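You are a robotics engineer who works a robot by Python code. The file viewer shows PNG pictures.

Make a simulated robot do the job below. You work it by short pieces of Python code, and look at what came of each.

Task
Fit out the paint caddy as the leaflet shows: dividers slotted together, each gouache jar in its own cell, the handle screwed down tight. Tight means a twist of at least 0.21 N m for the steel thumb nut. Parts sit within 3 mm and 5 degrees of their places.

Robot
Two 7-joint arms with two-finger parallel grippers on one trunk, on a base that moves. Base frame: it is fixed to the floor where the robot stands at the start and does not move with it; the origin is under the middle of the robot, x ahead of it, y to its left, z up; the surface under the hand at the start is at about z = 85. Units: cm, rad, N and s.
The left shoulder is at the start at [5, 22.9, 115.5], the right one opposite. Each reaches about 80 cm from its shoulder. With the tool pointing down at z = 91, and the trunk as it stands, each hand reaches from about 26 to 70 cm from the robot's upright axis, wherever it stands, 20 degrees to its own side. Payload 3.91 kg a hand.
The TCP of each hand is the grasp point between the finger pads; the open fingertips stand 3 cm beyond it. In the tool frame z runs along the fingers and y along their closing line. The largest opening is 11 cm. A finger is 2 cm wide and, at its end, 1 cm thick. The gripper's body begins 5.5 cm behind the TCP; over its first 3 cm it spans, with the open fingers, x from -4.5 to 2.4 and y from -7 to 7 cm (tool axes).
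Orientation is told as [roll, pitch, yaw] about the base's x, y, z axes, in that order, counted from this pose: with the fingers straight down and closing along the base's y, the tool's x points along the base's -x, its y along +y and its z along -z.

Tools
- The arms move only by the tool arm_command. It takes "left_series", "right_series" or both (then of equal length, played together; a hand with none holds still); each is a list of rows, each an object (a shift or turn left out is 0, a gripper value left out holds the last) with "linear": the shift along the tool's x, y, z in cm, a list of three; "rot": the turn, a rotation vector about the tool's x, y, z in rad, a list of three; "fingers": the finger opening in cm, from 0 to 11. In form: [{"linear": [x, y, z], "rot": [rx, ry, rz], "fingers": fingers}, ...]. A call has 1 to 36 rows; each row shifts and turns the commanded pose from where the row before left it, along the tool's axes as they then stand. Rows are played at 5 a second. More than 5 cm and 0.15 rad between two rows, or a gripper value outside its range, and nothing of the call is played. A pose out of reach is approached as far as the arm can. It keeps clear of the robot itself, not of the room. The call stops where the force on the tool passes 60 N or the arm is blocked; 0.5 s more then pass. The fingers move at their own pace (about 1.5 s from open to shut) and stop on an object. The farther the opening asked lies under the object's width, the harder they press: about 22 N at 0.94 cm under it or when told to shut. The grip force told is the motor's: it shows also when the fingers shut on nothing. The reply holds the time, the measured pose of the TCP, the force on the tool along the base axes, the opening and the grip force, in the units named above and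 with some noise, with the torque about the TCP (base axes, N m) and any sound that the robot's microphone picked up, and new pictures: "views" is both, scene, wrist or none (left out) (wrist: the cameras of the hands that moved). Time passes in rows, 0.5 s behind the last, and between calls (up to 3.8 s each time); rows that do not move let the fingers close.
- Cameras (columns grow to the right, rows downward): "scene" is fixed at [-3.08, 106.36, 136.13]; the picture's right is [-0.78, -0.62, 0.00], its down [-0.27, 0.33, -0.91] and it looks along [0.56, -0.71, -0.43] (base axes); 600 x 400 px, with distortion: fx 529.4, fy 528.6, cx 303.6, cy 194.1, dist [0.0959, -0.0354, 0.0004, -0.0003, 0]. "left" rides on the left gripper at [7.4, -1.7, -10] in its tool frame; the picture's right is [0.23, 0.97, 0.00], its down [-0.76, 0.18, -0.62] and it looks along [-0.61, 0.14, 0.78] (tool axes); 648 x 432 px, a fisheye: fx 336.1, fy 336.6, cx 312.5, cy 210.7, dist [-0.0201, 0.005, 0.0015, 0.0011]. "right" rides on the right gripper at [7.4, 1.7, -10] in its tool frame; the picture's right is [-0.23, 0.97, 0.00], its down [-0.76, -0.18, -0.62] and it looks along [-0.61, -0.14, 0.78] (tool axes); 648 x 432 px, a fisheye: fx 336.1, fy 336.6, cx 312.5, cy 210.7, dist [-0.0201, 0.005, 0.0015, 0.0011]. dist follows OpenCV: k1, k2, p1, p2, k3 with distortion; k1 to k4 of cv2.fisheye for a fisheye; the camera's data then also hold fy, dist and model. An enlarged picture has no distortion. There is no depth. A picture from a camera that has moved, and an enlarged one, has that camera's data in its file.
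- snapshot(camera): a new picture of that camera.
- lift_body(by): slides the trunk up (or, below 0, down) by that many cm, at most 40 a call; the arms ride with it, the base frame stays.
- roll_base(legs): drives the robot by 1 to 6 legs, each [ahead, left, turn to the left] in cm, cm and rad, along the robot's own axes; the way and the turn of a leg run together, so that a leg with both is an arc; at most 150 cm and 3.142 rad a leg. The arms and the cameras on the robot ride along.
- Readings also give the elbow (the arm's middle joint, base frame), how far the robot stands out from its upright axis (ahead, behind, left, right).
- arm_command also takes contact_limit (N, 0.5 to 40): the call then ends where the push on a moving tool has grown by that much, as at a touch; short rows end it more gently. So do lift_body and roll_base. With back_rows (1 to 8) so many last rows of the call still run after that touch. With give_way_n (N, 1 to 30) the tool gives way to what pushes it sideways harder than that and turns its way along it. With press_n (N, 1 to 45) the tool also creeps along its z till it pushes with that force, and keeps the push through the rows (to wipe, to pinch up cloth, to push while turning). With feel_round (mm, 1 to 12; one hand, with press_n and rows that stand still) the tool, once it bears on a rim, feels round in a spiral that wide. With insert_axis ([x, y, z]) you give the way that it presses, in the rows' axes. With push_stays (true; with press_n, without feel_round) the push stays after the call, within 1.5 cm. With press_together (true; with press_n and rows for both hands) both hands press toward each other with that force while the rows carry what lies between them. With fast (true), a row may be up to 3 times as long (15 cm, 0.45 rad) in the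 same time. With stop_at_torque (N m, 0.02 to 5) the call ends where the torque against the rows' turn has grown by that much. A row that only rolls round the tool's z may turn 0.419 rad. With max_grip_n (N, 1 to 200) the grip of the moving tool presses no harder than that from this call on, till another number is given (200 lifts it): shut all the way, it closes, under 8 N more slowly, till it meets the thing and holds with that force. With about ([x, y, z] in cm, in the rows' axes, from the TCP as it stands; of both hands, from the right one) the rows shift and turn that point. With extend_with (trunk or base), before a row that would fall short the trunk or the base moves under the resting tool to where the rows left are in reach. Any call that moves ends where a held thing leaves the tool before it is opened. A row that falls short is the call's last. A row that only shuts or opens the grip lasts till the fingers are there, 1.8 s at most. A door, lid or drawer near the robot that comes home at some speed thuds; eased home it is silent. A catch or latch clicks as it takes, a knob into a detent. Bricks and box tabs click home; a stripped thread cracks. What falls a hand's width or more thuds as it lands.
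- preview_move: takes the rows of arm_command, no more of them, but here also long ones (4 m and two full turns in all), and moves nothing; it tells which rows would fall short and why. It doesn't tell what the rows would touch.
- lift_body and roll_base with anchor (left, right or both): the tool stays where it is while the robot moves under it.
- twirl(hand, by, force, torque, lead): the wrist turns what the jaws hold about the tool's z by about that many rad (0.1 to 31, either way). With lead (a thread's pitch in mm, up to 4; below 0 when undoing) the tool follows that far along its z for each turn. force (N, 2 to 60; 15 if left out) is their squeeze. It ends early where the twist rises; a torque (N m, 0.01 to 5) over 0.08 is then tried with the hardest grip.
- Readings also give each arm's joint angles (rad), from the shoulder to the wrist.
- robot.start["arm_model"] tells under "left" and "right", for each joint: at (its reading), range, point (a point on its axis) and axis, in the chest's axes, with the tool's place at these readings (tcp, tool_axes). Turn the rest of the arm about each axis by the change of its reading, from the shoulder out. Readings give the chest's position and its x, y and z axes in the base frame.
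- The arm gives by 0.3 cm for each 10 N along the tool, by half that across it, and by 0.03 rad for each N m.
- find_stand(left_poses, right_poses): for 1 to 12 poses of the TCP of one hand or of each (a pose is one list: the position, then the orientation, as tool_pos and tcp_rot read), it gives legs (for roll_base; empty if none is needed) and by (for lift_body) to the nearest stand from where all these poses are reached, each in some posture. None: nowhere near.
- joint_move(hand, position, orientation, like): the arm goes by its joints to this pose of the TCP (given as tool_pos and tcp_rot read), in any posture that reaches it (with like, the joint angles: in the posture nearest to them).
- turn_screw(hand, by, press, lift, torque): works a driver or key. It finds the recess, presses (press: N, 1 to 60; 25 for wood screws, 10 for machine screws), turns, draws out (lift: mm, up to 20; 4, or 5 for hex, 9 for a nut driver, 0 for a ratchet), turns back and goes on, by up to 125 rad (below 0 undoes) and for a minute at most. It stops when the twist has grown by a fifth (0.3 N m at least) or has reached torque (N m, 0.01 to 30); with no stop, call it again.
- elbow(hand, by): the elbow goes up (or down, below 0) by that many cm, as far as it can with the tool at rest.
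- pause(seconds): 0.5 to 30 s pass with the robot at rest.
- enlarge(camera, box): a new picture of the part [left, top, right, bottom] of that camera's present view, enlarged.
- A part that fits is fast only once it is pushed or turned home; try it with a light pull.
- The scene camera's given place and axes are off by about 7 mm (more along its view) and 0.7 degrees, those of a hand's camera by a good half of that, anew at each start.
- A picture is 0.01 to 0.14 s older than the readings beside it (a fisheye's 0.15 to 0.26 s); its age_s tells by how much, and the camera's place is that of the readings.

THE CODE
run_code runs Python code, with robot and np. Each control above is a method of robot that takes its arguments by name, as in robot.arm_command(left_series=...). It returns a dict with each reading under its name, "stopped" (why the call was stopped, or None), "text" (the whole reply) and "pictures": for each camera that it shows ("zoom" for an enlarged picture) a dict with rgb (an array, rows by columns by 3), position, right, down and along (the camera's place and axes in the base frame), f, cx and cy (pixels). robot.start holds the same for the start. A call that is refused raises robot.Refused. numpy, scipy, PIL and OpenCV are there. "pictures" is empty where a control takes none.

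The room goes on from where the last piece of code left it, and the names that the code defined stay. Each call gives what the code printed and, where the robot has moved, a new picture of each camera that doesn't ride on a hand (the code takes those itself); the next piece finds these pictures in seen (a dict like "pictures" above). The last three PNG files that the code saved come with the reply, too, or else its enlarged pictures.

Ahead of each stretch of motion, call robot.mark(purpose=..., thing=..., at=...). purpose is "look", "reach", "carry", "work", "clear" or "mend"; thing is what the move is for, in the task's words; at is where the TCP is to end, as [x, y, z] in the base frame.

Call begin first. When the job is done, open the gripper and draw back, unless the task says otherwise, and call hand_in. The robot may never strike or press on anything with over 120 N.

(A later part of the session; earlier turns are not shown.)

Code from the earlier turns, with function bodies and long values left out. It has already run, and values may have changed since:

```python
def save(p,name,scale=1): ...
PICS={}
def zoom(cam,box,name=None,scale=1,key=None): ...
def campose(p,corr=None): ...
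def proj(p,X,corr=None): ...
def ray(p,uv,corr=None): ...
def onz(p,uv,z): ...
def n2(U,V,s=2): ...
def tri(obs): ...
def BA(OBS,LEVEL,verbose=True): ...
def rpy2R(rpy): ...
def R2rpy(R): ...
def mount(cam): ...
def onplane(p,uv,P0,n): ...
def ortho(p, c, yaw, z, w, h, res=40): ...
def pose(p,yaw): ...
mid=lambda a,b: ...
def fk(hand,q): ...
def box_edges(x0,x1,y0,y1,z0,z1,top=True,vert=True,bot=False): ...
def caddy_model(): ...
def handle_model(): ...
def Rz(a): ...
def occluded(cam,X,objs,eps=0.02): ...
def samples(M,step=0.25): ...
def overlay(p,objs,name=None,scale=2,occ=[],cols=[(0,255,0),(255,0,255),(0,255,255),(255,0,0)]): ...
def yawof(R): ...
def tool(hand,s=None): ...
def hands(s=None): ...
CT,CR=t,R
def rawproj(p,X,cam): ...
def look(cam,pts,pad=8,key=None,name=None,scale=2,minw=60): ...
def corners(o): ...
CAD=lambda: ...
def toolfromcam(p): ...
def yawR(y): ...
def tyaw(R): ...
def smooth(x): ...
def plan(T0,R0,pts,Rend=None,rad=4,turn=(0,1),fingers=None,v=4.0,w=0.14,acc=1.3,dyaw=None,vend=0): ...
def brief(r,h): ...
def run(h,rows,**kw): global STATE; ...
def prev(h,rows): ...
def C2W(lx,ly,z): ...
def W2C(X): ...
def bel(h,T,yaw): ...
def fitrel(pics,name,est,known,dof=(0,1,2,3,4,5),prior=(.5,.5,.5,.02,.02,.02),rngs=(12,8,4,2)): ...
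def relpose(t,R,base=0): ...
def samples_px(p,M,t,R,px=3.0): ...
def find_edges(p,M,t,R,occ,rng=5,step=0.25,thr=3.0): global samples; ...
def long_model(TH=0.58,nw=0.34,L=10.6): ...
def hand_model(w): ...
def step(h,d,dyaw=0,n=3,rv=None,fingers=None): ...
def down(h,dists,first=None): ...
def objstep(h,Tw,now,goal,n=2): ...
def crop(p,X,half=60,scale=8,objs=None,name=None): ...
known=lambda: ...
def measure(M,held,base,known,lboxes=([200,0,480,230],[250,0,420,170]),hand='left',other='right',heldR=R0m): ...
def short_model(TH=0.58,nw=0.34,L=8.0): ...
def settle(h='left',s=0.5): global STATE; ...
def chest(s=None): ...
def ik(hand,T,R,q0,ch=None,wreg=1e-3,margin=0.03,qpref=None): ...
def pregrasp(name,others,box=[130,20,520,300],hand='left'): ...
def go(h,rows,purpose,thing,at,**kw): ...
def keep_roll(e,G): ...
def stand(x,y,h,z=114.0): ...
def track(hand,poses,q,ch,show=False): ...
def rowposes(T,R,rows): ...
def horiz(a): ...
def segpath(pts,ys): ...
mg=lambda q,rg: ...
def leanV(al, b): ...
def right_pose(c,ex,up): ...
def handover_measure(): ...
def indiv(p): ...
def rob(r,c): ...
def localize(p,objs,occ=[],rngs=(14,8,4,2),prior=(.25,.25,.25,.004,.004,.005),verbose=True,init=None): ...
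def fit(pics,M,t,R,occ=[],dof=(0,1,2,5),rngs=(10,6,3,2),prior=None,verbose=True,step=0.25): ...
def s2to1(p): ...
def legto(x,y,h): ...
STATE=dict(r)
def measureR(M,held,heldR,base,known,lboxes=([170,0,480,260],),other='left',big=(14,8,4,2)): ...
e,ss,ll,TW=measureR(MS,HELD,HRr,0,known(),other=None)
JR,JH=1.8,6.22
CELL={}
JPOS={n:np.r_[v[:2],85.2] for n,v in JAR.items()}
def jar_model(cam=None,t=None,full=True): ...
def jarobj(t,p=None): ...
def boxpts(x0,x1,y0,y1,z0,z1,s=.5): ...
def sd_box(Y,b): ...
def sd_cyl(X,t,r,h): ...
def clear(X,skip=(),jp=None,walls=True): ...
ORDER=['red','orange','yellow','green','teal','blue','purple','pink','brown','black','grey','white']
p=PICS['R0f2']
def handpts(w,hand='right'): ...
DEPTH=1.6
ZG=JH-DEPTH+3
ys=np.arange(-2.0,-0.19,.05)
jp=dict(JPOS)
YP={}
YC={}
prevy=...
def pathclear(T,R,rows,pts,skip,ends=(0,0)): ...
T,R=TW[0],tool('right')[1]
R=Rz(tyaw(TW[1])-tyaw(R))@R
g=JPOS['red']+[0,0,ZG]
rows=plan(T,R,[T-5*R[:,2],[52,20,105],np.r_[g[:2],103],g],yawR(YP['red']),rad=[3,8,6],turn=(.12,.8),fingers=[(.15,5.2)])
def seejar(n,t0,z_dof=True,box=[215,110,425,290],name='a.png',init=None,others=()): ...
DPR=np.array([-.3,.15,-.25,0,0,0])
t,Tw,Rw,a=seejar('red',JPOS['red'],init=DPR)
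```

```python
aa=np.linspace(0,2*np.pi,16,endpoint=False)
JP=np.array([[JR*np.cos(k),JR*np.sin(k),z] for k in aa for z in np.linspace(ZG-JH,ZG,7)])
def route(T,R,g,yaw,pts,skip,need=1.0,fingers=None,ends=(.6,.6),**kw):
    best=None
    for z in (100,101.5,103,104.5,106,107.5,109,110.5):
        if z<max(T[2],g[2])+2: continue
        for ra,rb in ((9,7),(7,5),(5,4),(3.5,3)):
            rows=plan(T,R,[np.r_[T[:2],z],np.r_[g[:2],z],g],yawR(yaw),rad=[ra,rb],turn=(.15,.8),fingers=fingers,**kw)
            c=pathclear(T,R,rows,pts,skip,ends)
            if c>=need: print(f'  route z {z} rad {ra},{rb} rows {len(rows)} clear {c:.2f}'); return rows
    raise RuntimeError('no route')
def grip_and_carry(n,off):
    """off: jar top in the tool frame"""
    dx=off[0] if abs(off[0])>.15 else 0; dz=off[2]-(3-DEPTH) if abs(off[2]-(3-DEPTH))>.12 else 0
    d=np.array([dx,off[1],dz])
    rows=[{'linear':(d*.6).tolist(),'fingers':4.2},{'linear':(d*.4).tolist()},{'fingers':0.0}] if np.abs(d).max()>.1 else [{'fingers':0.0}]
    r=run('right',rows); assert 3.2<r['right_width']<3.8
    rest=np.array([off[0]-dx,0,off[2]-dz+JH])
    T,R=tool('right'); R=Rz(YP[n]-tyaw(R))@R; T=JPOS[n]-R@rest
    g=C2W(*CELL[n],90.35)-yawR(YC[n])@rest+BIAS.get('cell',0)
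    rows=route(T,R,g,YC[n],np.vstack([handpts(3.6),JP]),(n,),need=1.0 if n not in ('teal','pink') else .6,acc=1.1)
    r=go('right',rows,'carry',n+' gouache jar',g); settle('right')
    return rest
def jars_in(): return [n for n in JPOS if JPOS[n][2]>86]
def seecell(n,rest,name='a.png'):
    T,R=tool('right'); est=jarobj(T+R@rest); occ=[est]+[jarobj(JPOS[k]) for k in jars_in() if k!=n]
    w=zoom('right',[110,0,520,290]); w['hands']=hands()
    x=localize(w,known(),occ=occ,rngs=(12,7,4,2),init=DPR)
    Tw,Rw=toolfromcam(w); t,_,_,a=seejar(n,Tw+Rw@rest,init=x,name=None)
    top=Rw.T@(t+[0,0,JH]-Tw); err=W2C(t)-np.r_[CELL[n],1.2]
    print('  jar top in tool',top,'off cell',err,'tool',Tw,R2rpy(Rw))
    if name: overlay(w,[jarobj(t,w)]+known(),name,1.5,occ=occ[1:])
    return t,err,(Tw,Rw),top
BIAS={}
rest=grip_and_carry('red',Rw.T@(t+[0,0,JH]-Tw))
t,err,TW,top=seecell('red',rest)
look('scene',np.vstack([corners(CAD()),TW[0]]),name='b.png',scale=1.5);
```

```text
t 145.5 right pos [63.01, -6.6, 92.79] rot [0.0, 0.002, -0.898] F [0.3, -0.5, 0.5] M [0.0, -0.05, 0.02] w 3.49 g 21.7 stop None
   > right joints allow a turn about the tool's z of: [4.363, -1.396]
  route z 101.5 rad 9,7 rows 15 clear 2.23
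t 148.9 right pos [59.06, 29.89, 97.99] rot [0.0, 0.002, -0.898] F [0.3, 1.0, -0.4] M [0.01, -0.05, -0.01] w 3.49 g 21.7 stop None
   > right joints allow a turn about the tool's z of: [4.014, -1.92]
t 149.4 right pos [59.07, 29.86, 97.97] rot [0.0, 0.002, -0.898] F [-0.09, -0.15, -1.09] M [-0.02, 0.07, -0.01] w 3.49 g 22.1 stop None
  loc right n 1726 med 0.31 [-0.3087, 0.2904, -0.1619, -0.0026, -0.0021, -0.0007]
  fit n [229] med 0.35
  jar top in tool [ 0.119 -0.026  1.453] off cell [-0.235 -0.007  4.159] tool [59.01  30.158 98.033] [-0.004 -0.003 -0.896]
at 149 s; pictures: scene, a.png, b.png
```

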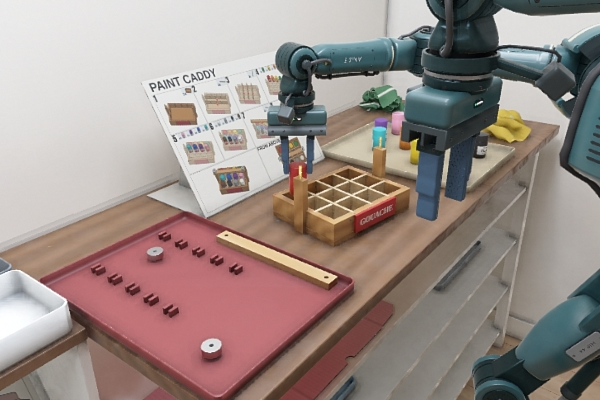

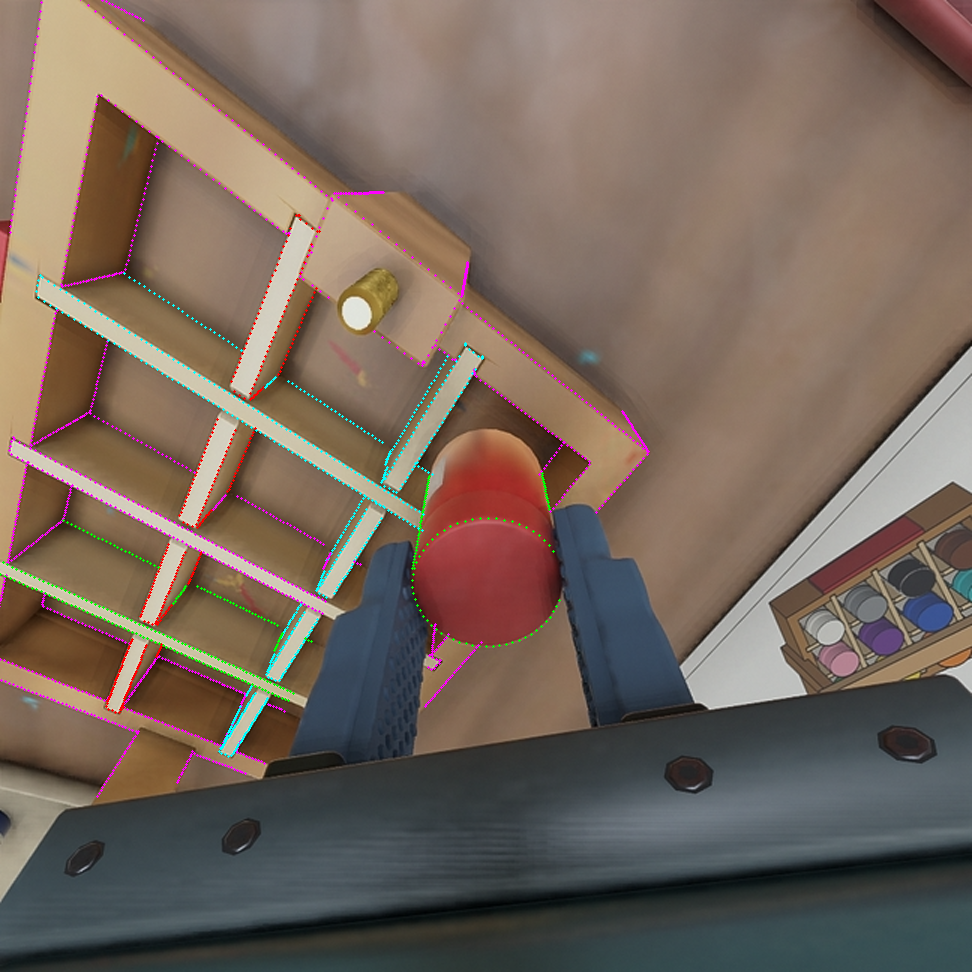

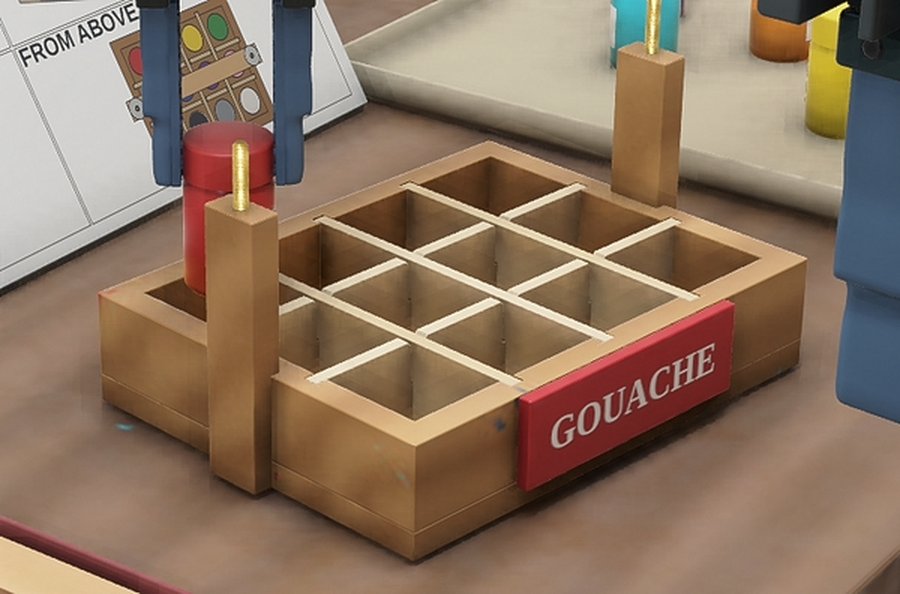

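```python
def setdown(n,err,TW,top):
    h=err[2]; rows=step('right',CR@[-err[0],-err[1],-1.0],n=2)
    rest_=h-1.0-0.45; k=max(1,int(np.ceil(rest_/.5)))
    rows=down('right',[rest_/k]*k+[.2,.15,.1,.1,.1,.1,.1],rows)
    r=go('right',rows,'carry',n+' gouache jar',TW[0]+CR@(-err),contact_limit=3); settle('right')
    return seecell(n,top+[0,0,JH])
t,err,TW,top=setdown('red',err,TW,top)
look('scene',np.vstack([corners(CAD()),TW[0]]),name='b.png',scale=1.5);
```

```text
t 152.7 right pos [59.22, 29.82, 93.92] rot [0.0, 0.002, -0.898] F [-0.1, -0.3, -0.2] M [0.0, 0.03, 0.0] w 3.49 g 21.8 stop stopped in row 14 (right hand): the force on the tool changed by as much as was asked; the commanded pose now lies on the row's line, as far along as the tool got
   > right joints allow a turn about the tool's z of: [4.014, -1.92]
   > stopped in row 14 (right hand): the force on the tool changed by as much as was asked; the commanded pose now lies on the row's line, as far along as the tool got
t 153.2 right pos [59.22, 29.82, 93.92] rot [0.0, 0.003, -0.898] F [0.42, 0.32, -0.15] M [-0.01, -0.03, 0.0] w 3.49 g 22.5 stop None
  loc right n 1409 med 0.32 [-0.4633, 0.3572, -0.1336, -0.0049, -0.0003, -0.0014]
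  fit n [239] med 0.39
  jar top in tool [ 0.102 -0.028  1.432] off cell [-0.027 -0.081  0.001] tool [59.196 30.07  93.855] [-0.006 -0.005 -0.896]
at 153 s; pictures: scene, a.png, b.png
```

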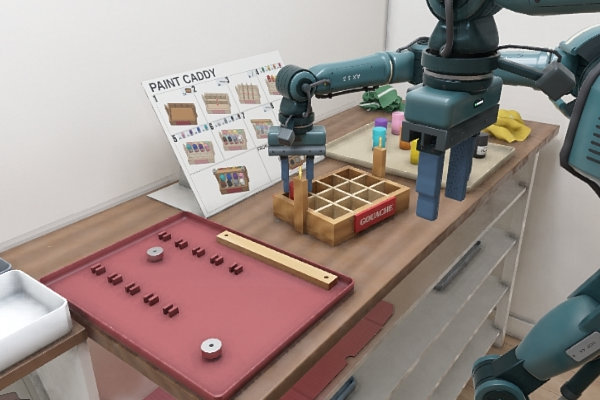

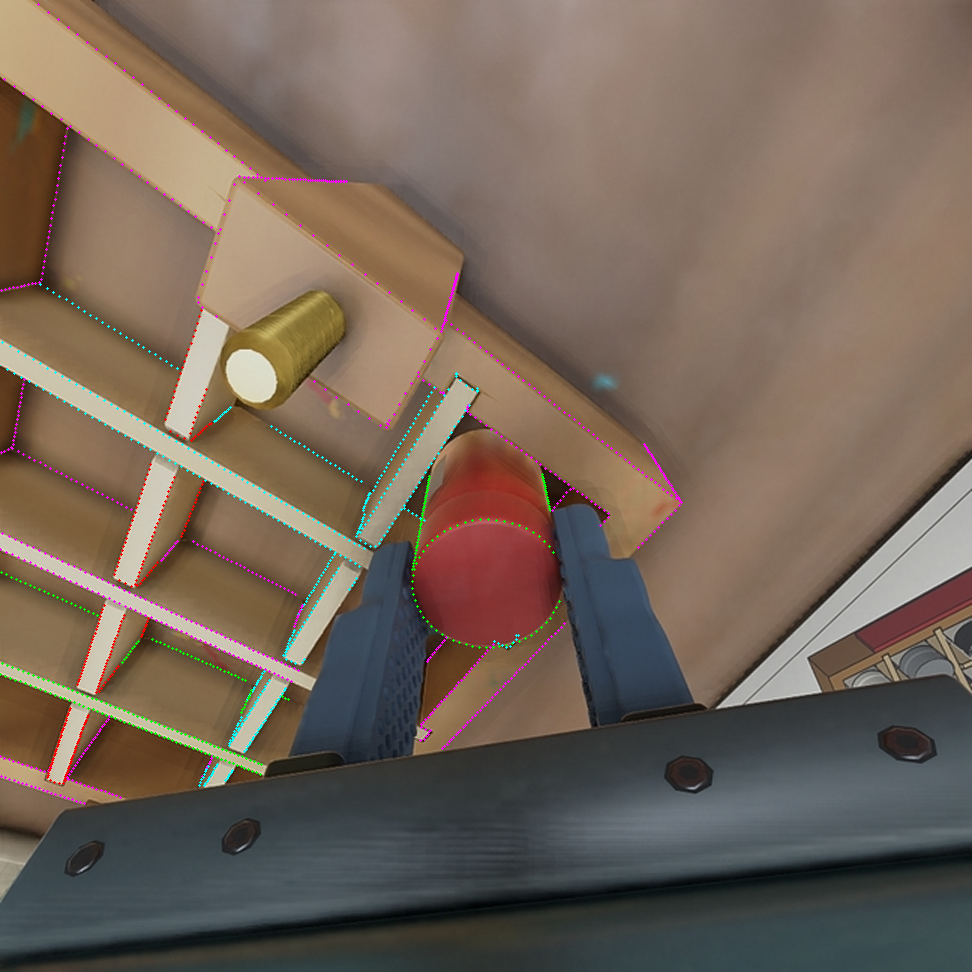

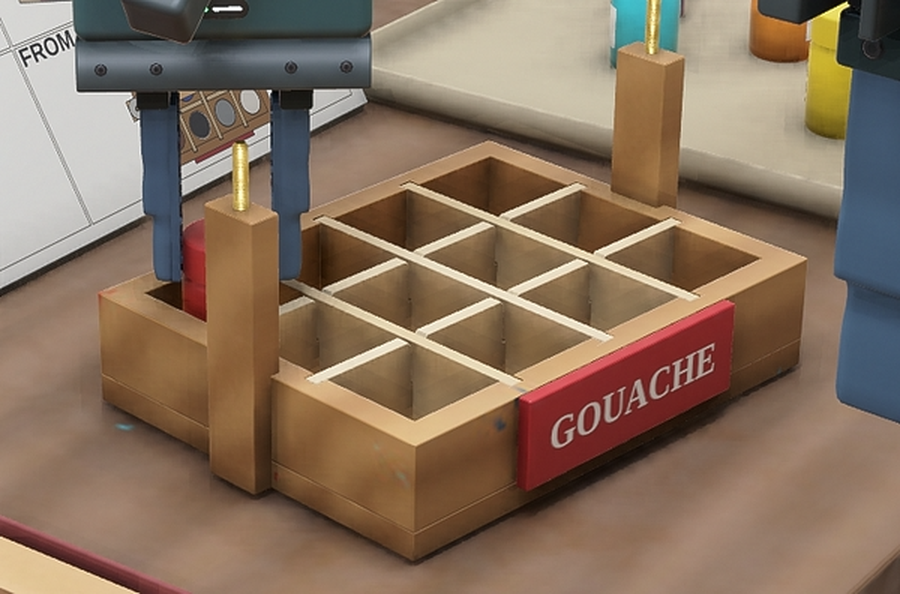

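```python
BIAS={'cell':np.array([.22,-.03,0]),'jar':np.array([-.28,-.12,0])}
def release_and_reach(p,t,TW,n):
    JPOS[p]=np.r_[t[:2],86.2]
    T,R=TW[0],tool('right')[1]; R=Rz(tyaw(TW[1])-tyaw(R))@R
    g=JPOS[n]+[0,0,ZG]+BIAS['jar']
    keep=JPOS[n].copy(); JPOS[n]=keep+BIAS['jar']
    try: rows=route(T,R,g,YP[n],handpts(5.2),(),need=.8,fingers=[(.16,5.4)],ends=(.15,.15))
    finally: JPOS[n]=keep
    robot.mark(purpose='clear',thing=p+' gouache jar',at=(T+[0,0,3]).round(1).tolist())
    run('right',[{'fingers':4.4}])
    go('right',rows,'reach',n+' gouache jar',g); settle('right')
    t,Tw,Rw,a=seejar(n,JPOS[n],init=DPR,name='a.png'); off=Rw.T@(t+[0,0,JH]-Tw); print('  ',n,'top in tool',off)
    assert abs(off[0])<.8 and abs(off[1])<.75 and abs(off[2]-1.4)<.5
    BIAS['jar']=BIAS['jar']+.5*np.r_[(Rw@off)[:2],off[2]*-1+1.4]
    return off
def place(n,off):
    rest=grip_and_carry(n,off)
    t,err,TW,top=seecell(n,rest,name=None); assert np.abs(err[:2]).max()<.7 and abs(err[2]-4.15)<.6 and abs(top[1])<.15
    BIAS['cell']=BIAS['cell']-.5*CR@np.r_[err[:2],err[2]-4.15]
    rows_=None
    h=err[2]; rows=step('right',CR@[-err[0],-err[1],-(1.0 if np.abs(err[:2]).max()<.35 else .4)],n=2); done=1.0 if np.abs(err[:2]).max()<.35 else .4
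    rest_=h-done-0.45; k=max(1,int(np.ceil(rest_/.5)))
    go('right',down('right',[rest_/k]*k+[.2,.15,.1,.1,.1,.1,.1],rows),'carry',n+' gouache jar',TW[0]+CR@(-err),contact_limit=3); settle('right')
    out=seecell(n,top+[0,0,JH],name='b.png')
    look('scene',np.vstack([corners(CAD()),TW[0]]),name='c.png',scale=1.3)
    return out
_run=run
def brief(r,h):
    print(f"t {r['time']} {h} {r[h+'_tool_pos']} {r[h+'_tcp_rot']} F {r.get(h+'_mean force',r[h+'_force'])} M {r[h+'_torque']} w {r[h+'_width']} g {r[h+'_grip_force']}")
    kn=('time','left_','right_','trunk','robot x','stands out','chest','left joints allow','right joints allow')
    for l in r['text'].split('\n'):
        if not l.startswith(kn): print('   >',l[:200])
off=release_and_reach('red',t,TW,'orange')
t,err,TW,top=place('orange',off)
```

```text
route z 100 rad 5,4 rows 18 clear 1.36
t 153.8 right [59.23, 29.81, 93.92] [0.0, 0.003, -0.898] F [-0.15, 0.2, 0.08] M [-0.01, 0.0, 0.04] w 4.38 g 0.0
t 157.9 right [59.72, -18.58, 93.08] [0.002, -0.009, -1.004] F [0.3, -0.1, -0.3] M [-0.03, -0.01, 0.01] w 5.41 g 0.1
t 158.4 right [59.71, -18.59, 93.04] [0.002, -0.009, -1.004] F [-0.09, 0.25, 0.04] M [0.03, 0.0, 0.0] w 5.41 g 0.0
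  fit n [286] med 0.4
   orange top in tool [-0.247  0.275  1.634]
t 159.7 right [60.24, -18.5, 92.78] [0.004, -0.009, -1.004] F [-0.5, 0.4, 0.9] M [0.05, -0.01, 0.03] w 3.51 g 22.1
  route z 100 rad 9,7 rows 16 clear 1.50
t 163.5 right [58.86, 24.62, 98.05] [0.0, 0.006, -1.006] F [0.1, 0.5, -0.8] M [0.01, 0.04, -0.01] w 3.51 g 22.2
t 164.0 right [58.86, 24.63, 98.1] [0.0, 0.006, -1.006] F [-0.19, 0.07, -1.05] M [0.0, 0.01, -0.03] w 3.51 g 21.6
  loc right n 2063 med 0.32 [-0.3879, 0.2627, 0.0202, -0.0012, -0.0034, -0.0001]
  fit n [271] med 0.49
  jar top in tool [ 0.11  -0.016  1.293] off cell [ 0.362 -0.115  4.412] tool [58.753 24.808 98.127] [-0.003  0.002 -1.003]
t 167.3 right [58.45, 24.71, 93.77] [0.0, 0.005, -1.005] F [0.0, 0.2, -0.5] M [-0.02, -0.02, -0.01] w 3.51 g 22.0
   > stopped in row 14 (right hand): the force on the tool changed by as much as was asked; the commanded pose now lies on the row's line, as far along as the tool got
t 167.8 right [58.45, 24.71, 93.77] [0.0, 0.005, -1.005] F [-0.13, -0.54, 0.21] M [-0.02, 0.0, 0.02] w 3.51 g 22.3
  loc right n 1904 med 0.28 [-0.3106, 0.2968, -0.133, -0.0038, -0.0046, 0.0018]
  fit n [271] med 0.47
  jar top in tool [ 0.107 -0.011  1.292] off cell [-0.013 -0.069  0.115] tool [58.381 24.913 93.828] [-0.002 -0.    -1.002]
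at 168 s; pictures: scene, a.png, b.png, c.png
```

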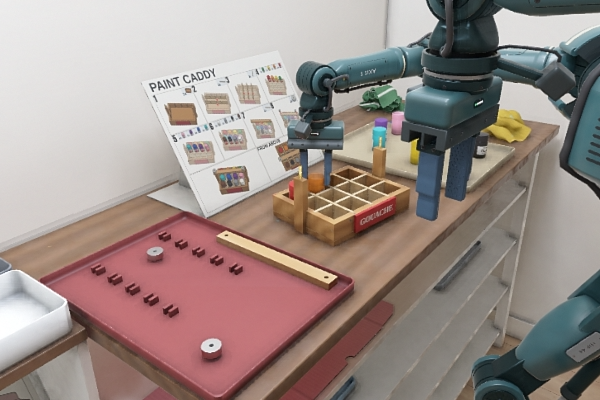

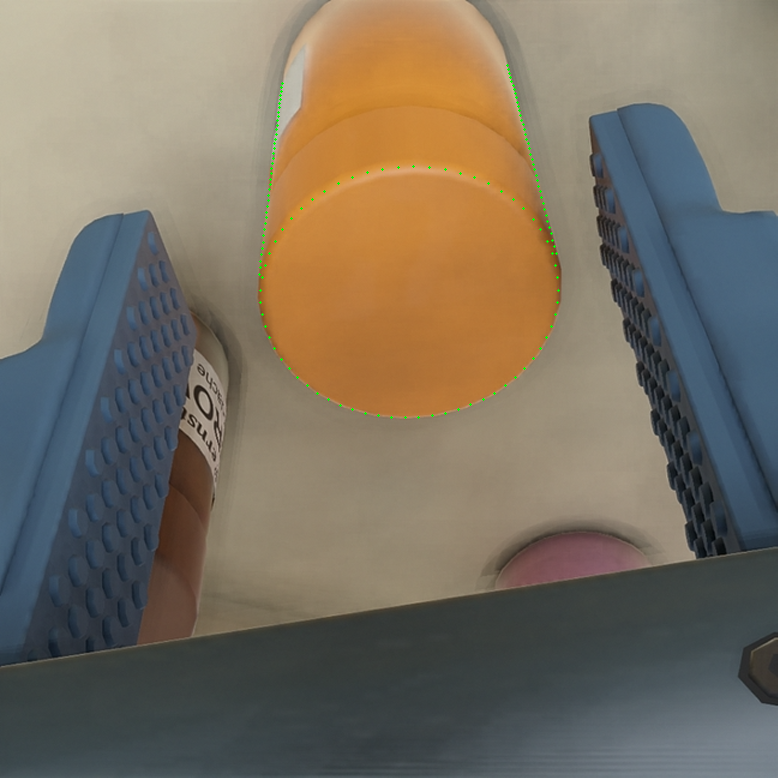

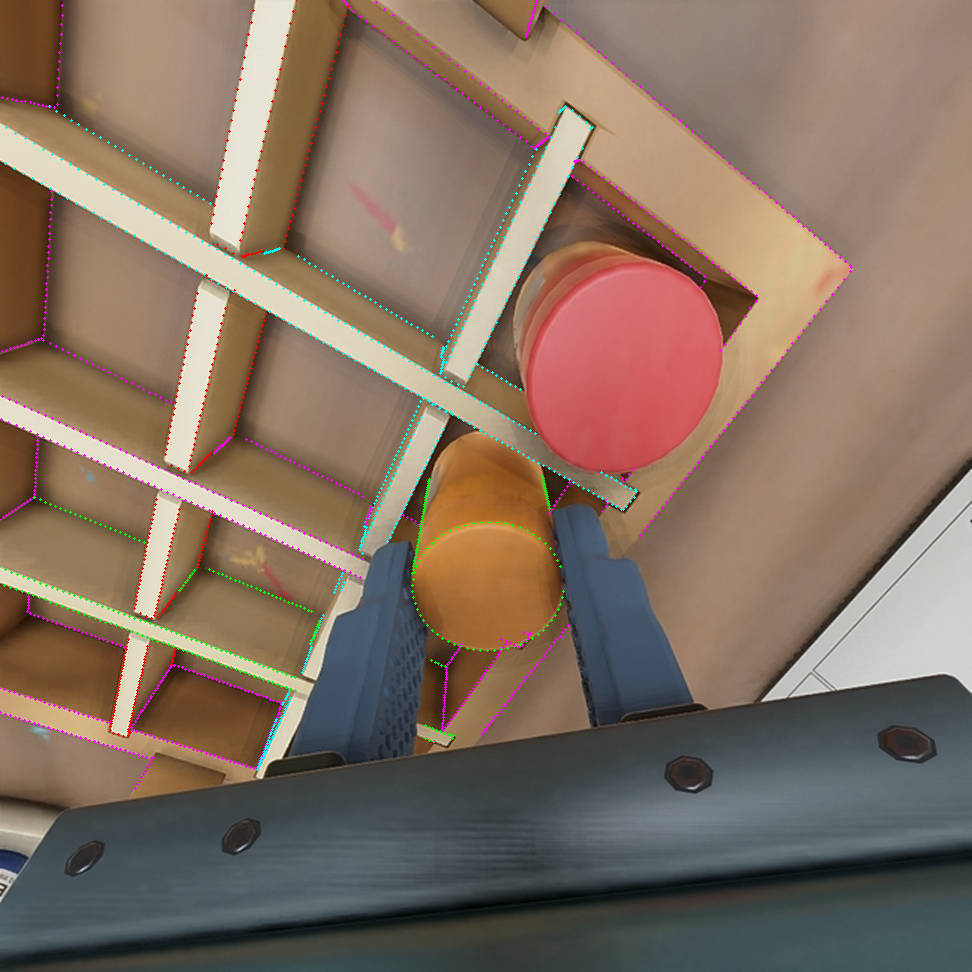

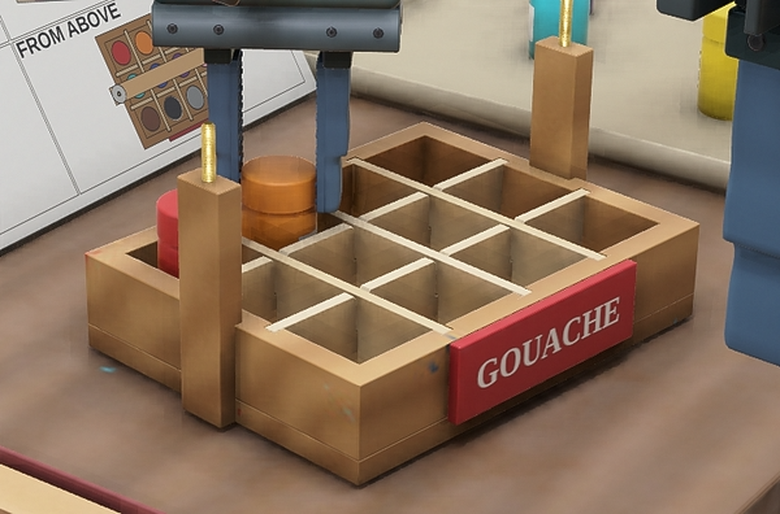

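```python
print(BIAS); BIAS={'cell':np.array([.05,0.03,0]),'jar':np.array([-.1,-.05,-.05])}
assert np.abs(err[:2]).max()<.16
off=release_and_reach('orange',t,TW,'yellow')
t,err,TW,top=place('yellow',off)
```

```text
{'cell': array([ 0.05 ,  0.055, -0.131]), 'jar': array([-0.092, -0.156, -0.117])}
  route z 100 rad 5,4 rows 15 clear 0.96
t 168.4 right [58.45, 24.7, 93.77] [-0.002, 0.005, -1.005] F [-0.07, 0.5, 0.16] M [-0.03, 0.02, 0.01] w 4.4 g 0.0
t 171.8 right [52.65, -10.68, 92.93] [-0.001, -0.004, -1.005] F [-0.7, 0.2, -0.7] M [0.0, 0.0, -0.03] w 5.4 g 0.1
t 172.3 right [52.66, -10.67, 92.96] [-0.001, -0.004, -1.005] F [0.26, 0.21, 0.07] M [0.01, 0.01, -0.01] w 5.4 g 0.1
  fit n [286] med 0.28
   yellow top in tool [-0.082  0.017  1.524]
t 173.5 right [52.76, -10.75, 92.78] [-0.001, -0.004, -1.005] F [-0.2, -0.5, 0.8] M [-0.02, -0.01, 0.01] w 3.51 g 21.7
  route z 100 rad 9,7 rows 13 clear 1.40
t 176.6 right [57.68, 19.57, 98.03] [-0.005, 0.003, -1.004] F [0.1, -0.1, -0.7] M [0.05, 0.0, -0.02] w 3.52 g 22.2
t 177.1 right [57.68, 19.56, 98.01] [-0.005, 0.004, -1.004] F [0.29, -0.18, -0.77] M [-0.02, 0.0, -0.04] w 3.52 g 22.0
  loc right n 1942 med 0.38 [-0.4264, 0.3302, -0.2001, -0.0042, -0.0013, -0.002]
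  fit n [232] med 0.28
  jar top in tool [-0.055 -0.03   1.31 ] off cell [ 0.127 -0.142  4.266] tool [57.633 19.834 97.997] [-0.008  0.    -1.003]
t 180.2 right [57.54, 19.67, 93.71] [-0.005, 0.003, -1.004] F [0.0, -1.2, 0.5] M [0.0, 0.0, -0.03] w 3.52 g 21.6
   > stopped in row 13 (right hand): the force on the tool changed by as much as was asked; the commanded pose now lies on the row's line, as far along as the tool got
t 180.7 right [57.54, 19.67, 93.71] [-0.005, 0.003, -1.004] F [0.32, 0.32, 0.14] M [-0.02, -0.01, 0.02] w 3.52 g 21.6
  loc right n 1836 med 0.38 [-0.4092, 0.2295, -0.1528, -0.0062, -0.004, -0.0008]
  fit n [265] med 0.52
  jar top in tool [-0.011 -0.02   1.258] off cell [-0.124  0.01   0.053] tool [57.422 19.983 93.732] [-0.009 -0.002 -1.002]
at 181 s; pictures: scene, a.png, b.png, c.png
```

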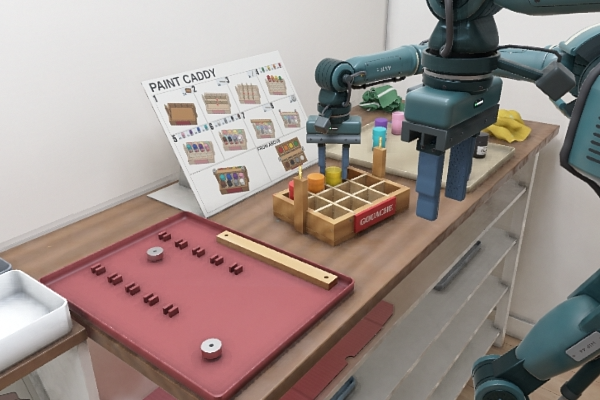

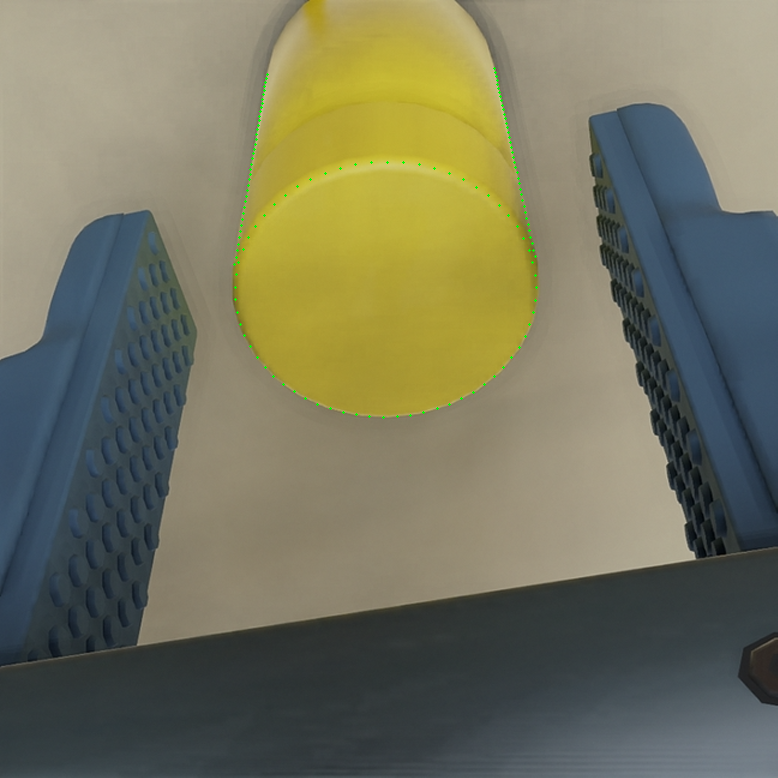

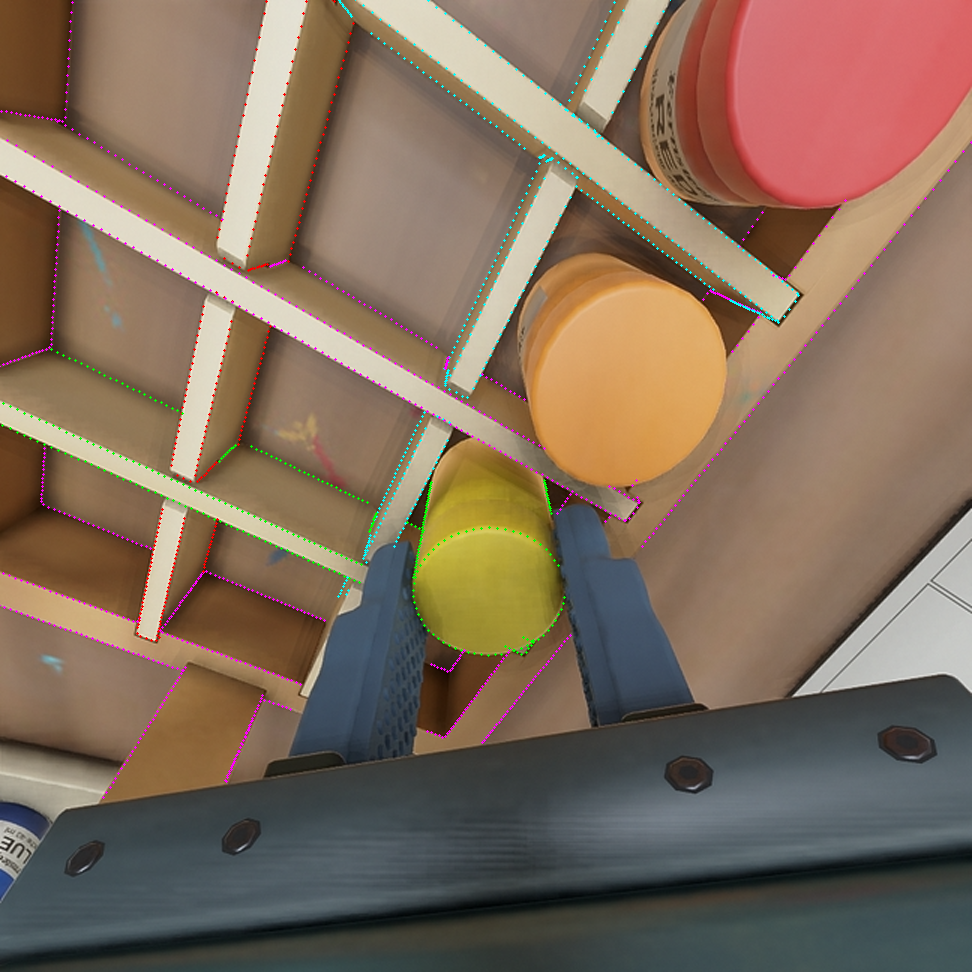

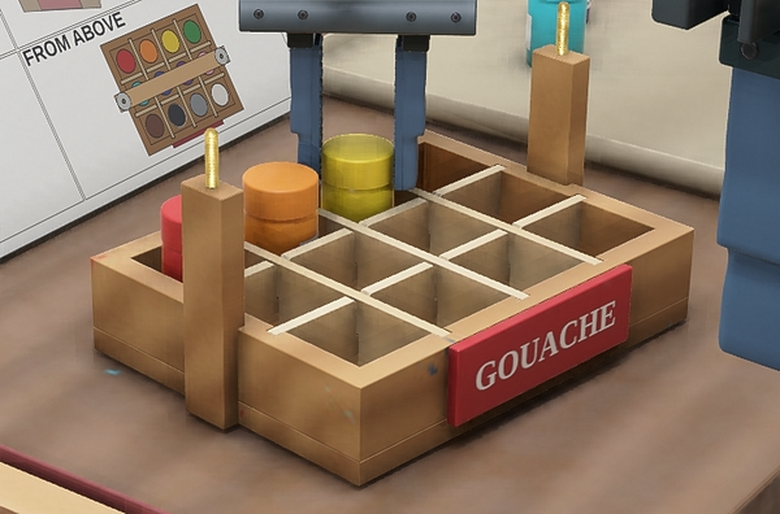

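```python
def place(n,off):
    rest=grip_and_carry(n,off)
    t,err,TW,top=seecell(n,rest,name=None); assert np.abs(err[:2]).max()<.7 and abs(err[2]-4.15)<.6 and abs(top[1])<.15
    BIAS['cell']=BIAS['cell']-.3*CR@np.r_[err[:2],err[2]-4.15]
    c=-np.sign(err[:2])*np.maximum(np.abs(err[:2])-.04,0)
    done=1.0 if np.abs(err[:2]).max()<.35 else .4
    h=err[2]; rows=step('right',CR@[c[0],c[1],-done],n=2)
    rest_=h-done-0.4; k=max(1,int(np.ceil(rest_/.5)))
    go('right',down('right',[rest_/k]*k+[.2,.15,.1,.1,.1,.1,.1],rows),'carry',n+' gouache jar',TW[0]+CR@(-err),contact_limit=3); settle('right')
    out=seecell(n,top+[0,0,JH],name='b.png')
    look('scene',np.vstack([corners(CAD()),TW[0]]),name='c.png',scale=1.3)
    return out
off=release_and_reach('yellow',t,TW,'green')
t,err,TW,top=place('green',off)
```

```text
route z 103 rad 7,5 rows 14 clear 1.01
t 181.3 right [57.54, 19.67, 93.71] [-0.005, 0.003, -1.004] F [0.28, 0.4, -0.04] M [0.02, 0.0, -0.02] w 4.42 g 0.0
t 184.5 right [46.01, -5.06, 92.61] [0.001, 0.002, -1.697] F [-0.3, 0.0, 0.5] M [0.02, 0.01, -0.02] w 5.39 g 0.0
t 185.0 right [46.02, -5.05, 92.65] [0.001, 0.004, -1.697] F [0.03, 0.32, 0.04] M [0.02, 0.0, 0.02] w 5.39 g 0.0
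  fit n [302] med 0.43
   green top in tool [0.083 0.011 1.374]
t 185.8 right [46.03, -5.05, 92.66] [0.001, 0.004, -1.697] F [0.19, -0.06, 0.2] M [0.0, 0.02, 0.0] w 3.52 g 22.3
  route z 106 rad 9,7 rows 13 clear 1.58
t 188.8 right [56.79, 14.7, 97.64] [0.001, 0.004, -1.697] F [-1.1, -0.1, -1.5] M [0.02, 0.03, -0.02] w 3.48 g 22.2
t 189.3 right [56.78, 14.7, 97.62] [0.001, 0.004, -1.697] F [-0.02, 0.15, -0.41] M [-0.02, 0.02, -0.01] w 3.48 g 21.7
  loc right n 1555 med 0.27 [-0.1872, 0.4898, 0.032, -0.0023, -0.0011, -0.0008]
  fit n [256] med 0.34
  jar top in tool [ 0.243 -0.015  1.203] off cell [0.074 0.366 4.082] tool [56.83  14.901 97.707] [-0.001 -0.004 -1.693]
t 192.5 right [56.62, 14.25, 93.74] [0.001, 0.004, -1.697] F [0.7, 0.5, 0.6] M [-0.02, 0.02, -0.02] w 3.48 g 21.8
   > stopped in row 13 (right hand): the force on the tool changed by as much as was asked; the commanded pose now lies on the row's line, as far along as the tool got
t 193.0 right [56.62, 14.25, 93.74] [0.001, 0.004, -1.697] F [-0.17, -0.26, -0.24] M [0.0, 0.04, -0.02] w 3.48 g 21.8
  loc right n 1478 med 0.33 [-0.3468, 0.3719, -0.0715, -0.0018, -0.0019, 0.0003]
  fit n [284] med 0.38
  jar top in tool [ 0.191 -0.017  1.272] off cell [-0.073 -0.075  0.082] tool [56.624 14.536 93.776] [-0.001 -0.001 -1.693]
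at 193 s; pictures: scene, a.png, b.png, c.png
```

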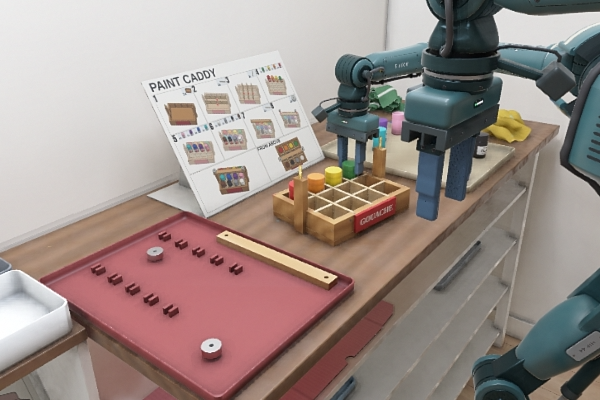

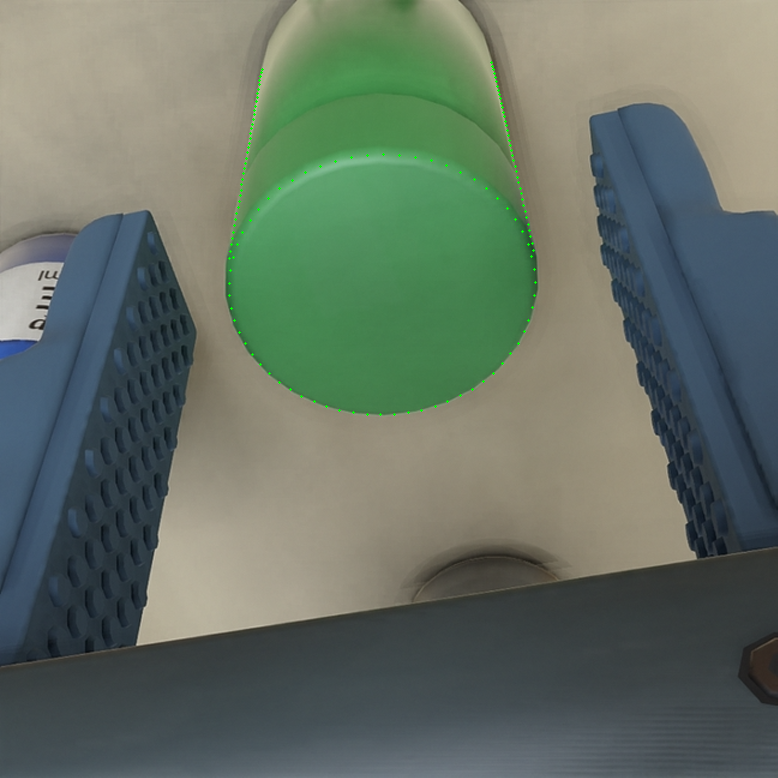

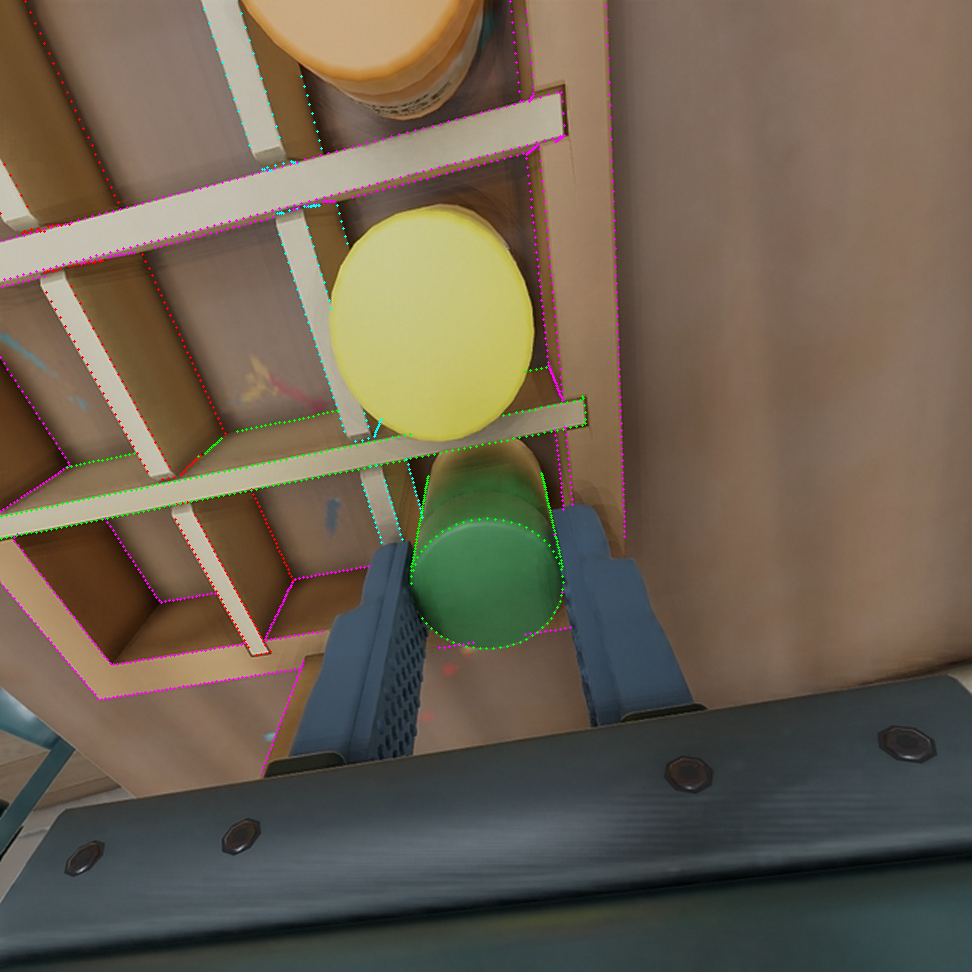

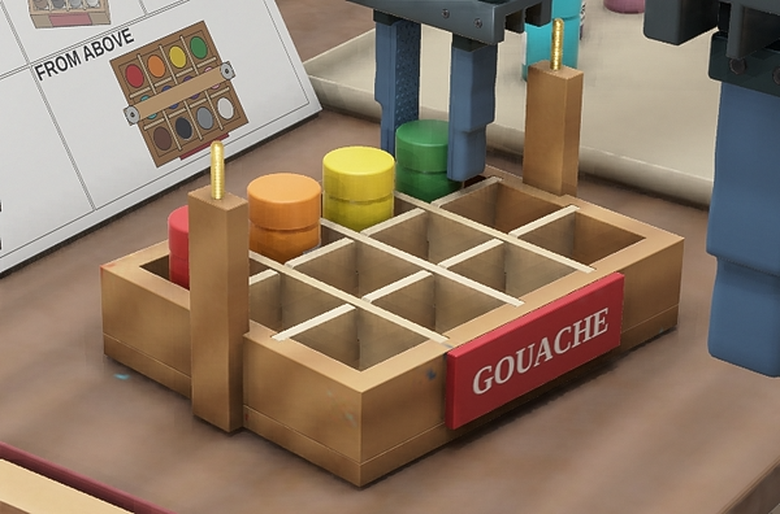

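```python
def setdepth(d):
    global DEPTH,ZG,JP
    DEPTH=d; ZG=JH-DEPTH+3; JP=np.array([[JR*np.cos(k),JR*np.sin(k),z] for k in aa for z in np.linspace(ZG-JH,ZG,7)])
def release_and_reach(p,t,TW,n):
    JPOS[p]=np.r_[t[:2],86.2]
    T,R=TW[0],tool('right')[1]; R=Rz(tyaw(TW[1])-tyaw(R))@R
    g=JPOS[n]+[0,0,ZG]+BIAS['jar']
    keep=JPOS[n].copy(); JPOS[n]=keep+BIAS['jar']
    try: rows=route(T,R,g,YP[n],handpts(5.2),(),need=.8,fingers=None,ends=(.15,.15))
    finally: JPOS[n]=keep
    ps=rowposes(T,R,rows); k=next(i for i,(X,_) in enumerate(ps) if X[2]>T[2]+3.5 and clear(handpts(5.6)@ps[i][1].T+X)>1.0); rows[k+1]['fingers']=5.4
    robot.mark(purpose='clear',thing=p+' gouache jar',at=(T+[0,0,3]).round(1).tolist())
    run('right',[{'fingers':4.3}])
    go('right',rows,'reach',n+' gouache jar',g); settle('right')
    t,Tw,Rw,a=seejar(n,JPOS[n],init=DPR,name='a.png'); off=Rw.T@(t+[0,0,JH]-Tw); print('  ',n,'top in tool',off)
    assert abs(off[0])<.8 and abs(off[1])<.75 and abs(off[2]-(3-DEPTH))<.5
    BIAS['jar']=BIAS['jar']+.3*np.r_[(Rw@off)[:2],(3-DEPTH)-off[2]]
    return off
setdepth(1.35)
off=release_and_reach('green',t,TW,'teal')
t,err,TW,top=place('teal',off)
```

```text
route z 100 rad 5,4 rows 13 clear 1.12
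t 193.6 right [56.62, 14.25, 93.74] [0.0, 0.001, -1.705] F [0.3, 0.13, 0.24] M [-0.01, 0.0, 0.02] w 4.29 g 0.0
t 196.6 right [64.76, -12.5, 92.93] [-0.003, -0.003, -1.06] F [0.4, -0.6, 0.4] M [0.01, 0.03, -0.02] w 5.43 g 0.1
t 197.1 right [64.76, -12.5, 92.97] [-0.003, -0.003, -1.06] F [0.08, 0.09, -0.05] M [0.0, 0.01, -0.02] w 5.43 g 0.0
  fit n [288] med 0.43
   teal top in tool [0.013 0.404 1.501]
t 198.3 right [65.03, -12.4, 93.31] [-0.003, -0.003, -1.06] F [-0.3, -0.1, -0.2] M [0.04, -0.02, 0.02] w 3.47 g 22.0
  route z 101.5 rad 9,7 rows 17 clear 1.02
t 202.1 right [54.62, 30.93, 98.11] [-0.003, -0.003, -1.06] F [-0.9, -0.1, -0.8] M [0.03, -0.01, -0.01] w 3.47 g 21.8
t 202.6 right [54.61, 30.9, 98.13] [-0.003, -0.003, -1.06] F [0.0, 0.28, -0.7] M [0.03, 0.01, -0.02] w 3.47 g 21.3
  loc right n 1104 med 0.23 [-0.3071, 0.2718, -0.1773, -0.0017, 0.0008, 0.0012]
  fit n [269] med 0.42
  jar top in tool [0.055 0.012 1.652] off cell [0.385 0.348 4.084] tool [54.467 31.254 98.158] [-0.006 -0.007 -1.056]
t 205.5 right [54.13, 30.74, 94.39] [-0.001, -0.003, -1.06] F [-0.4, 0.5, 0.4] M [-0.02, -0.02, -0.01] w 3.47 g 22.1
   > stopped in row 12 (right hand): the force on the tool changed by as much as was asked; the commanded pose now lies on the row's line, as far along as the tool got
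t 206.0 right [54.13, 30.74, 94.39] [-0.003, -0.003, -1.06] F [-0.11, 0.13, 0.18] M [-0.01, 0.03, -0.01] w 3.47 g 21.6
  loc right n 1025 med 0.22 [-0.3402, 0.2304, -0.0359, -0.0026, 0.0011, -0.0007]
  fit n [236] med 0.39
  jar top in tool [0.036 0.001 1.673] off cell [-0.051 -0.039  0.197] tool [53.975 30.962 94.291] [-0.006 -0.007 -1.056]
at 206 s; pictures: scene, a.png, b.png, c.png
```

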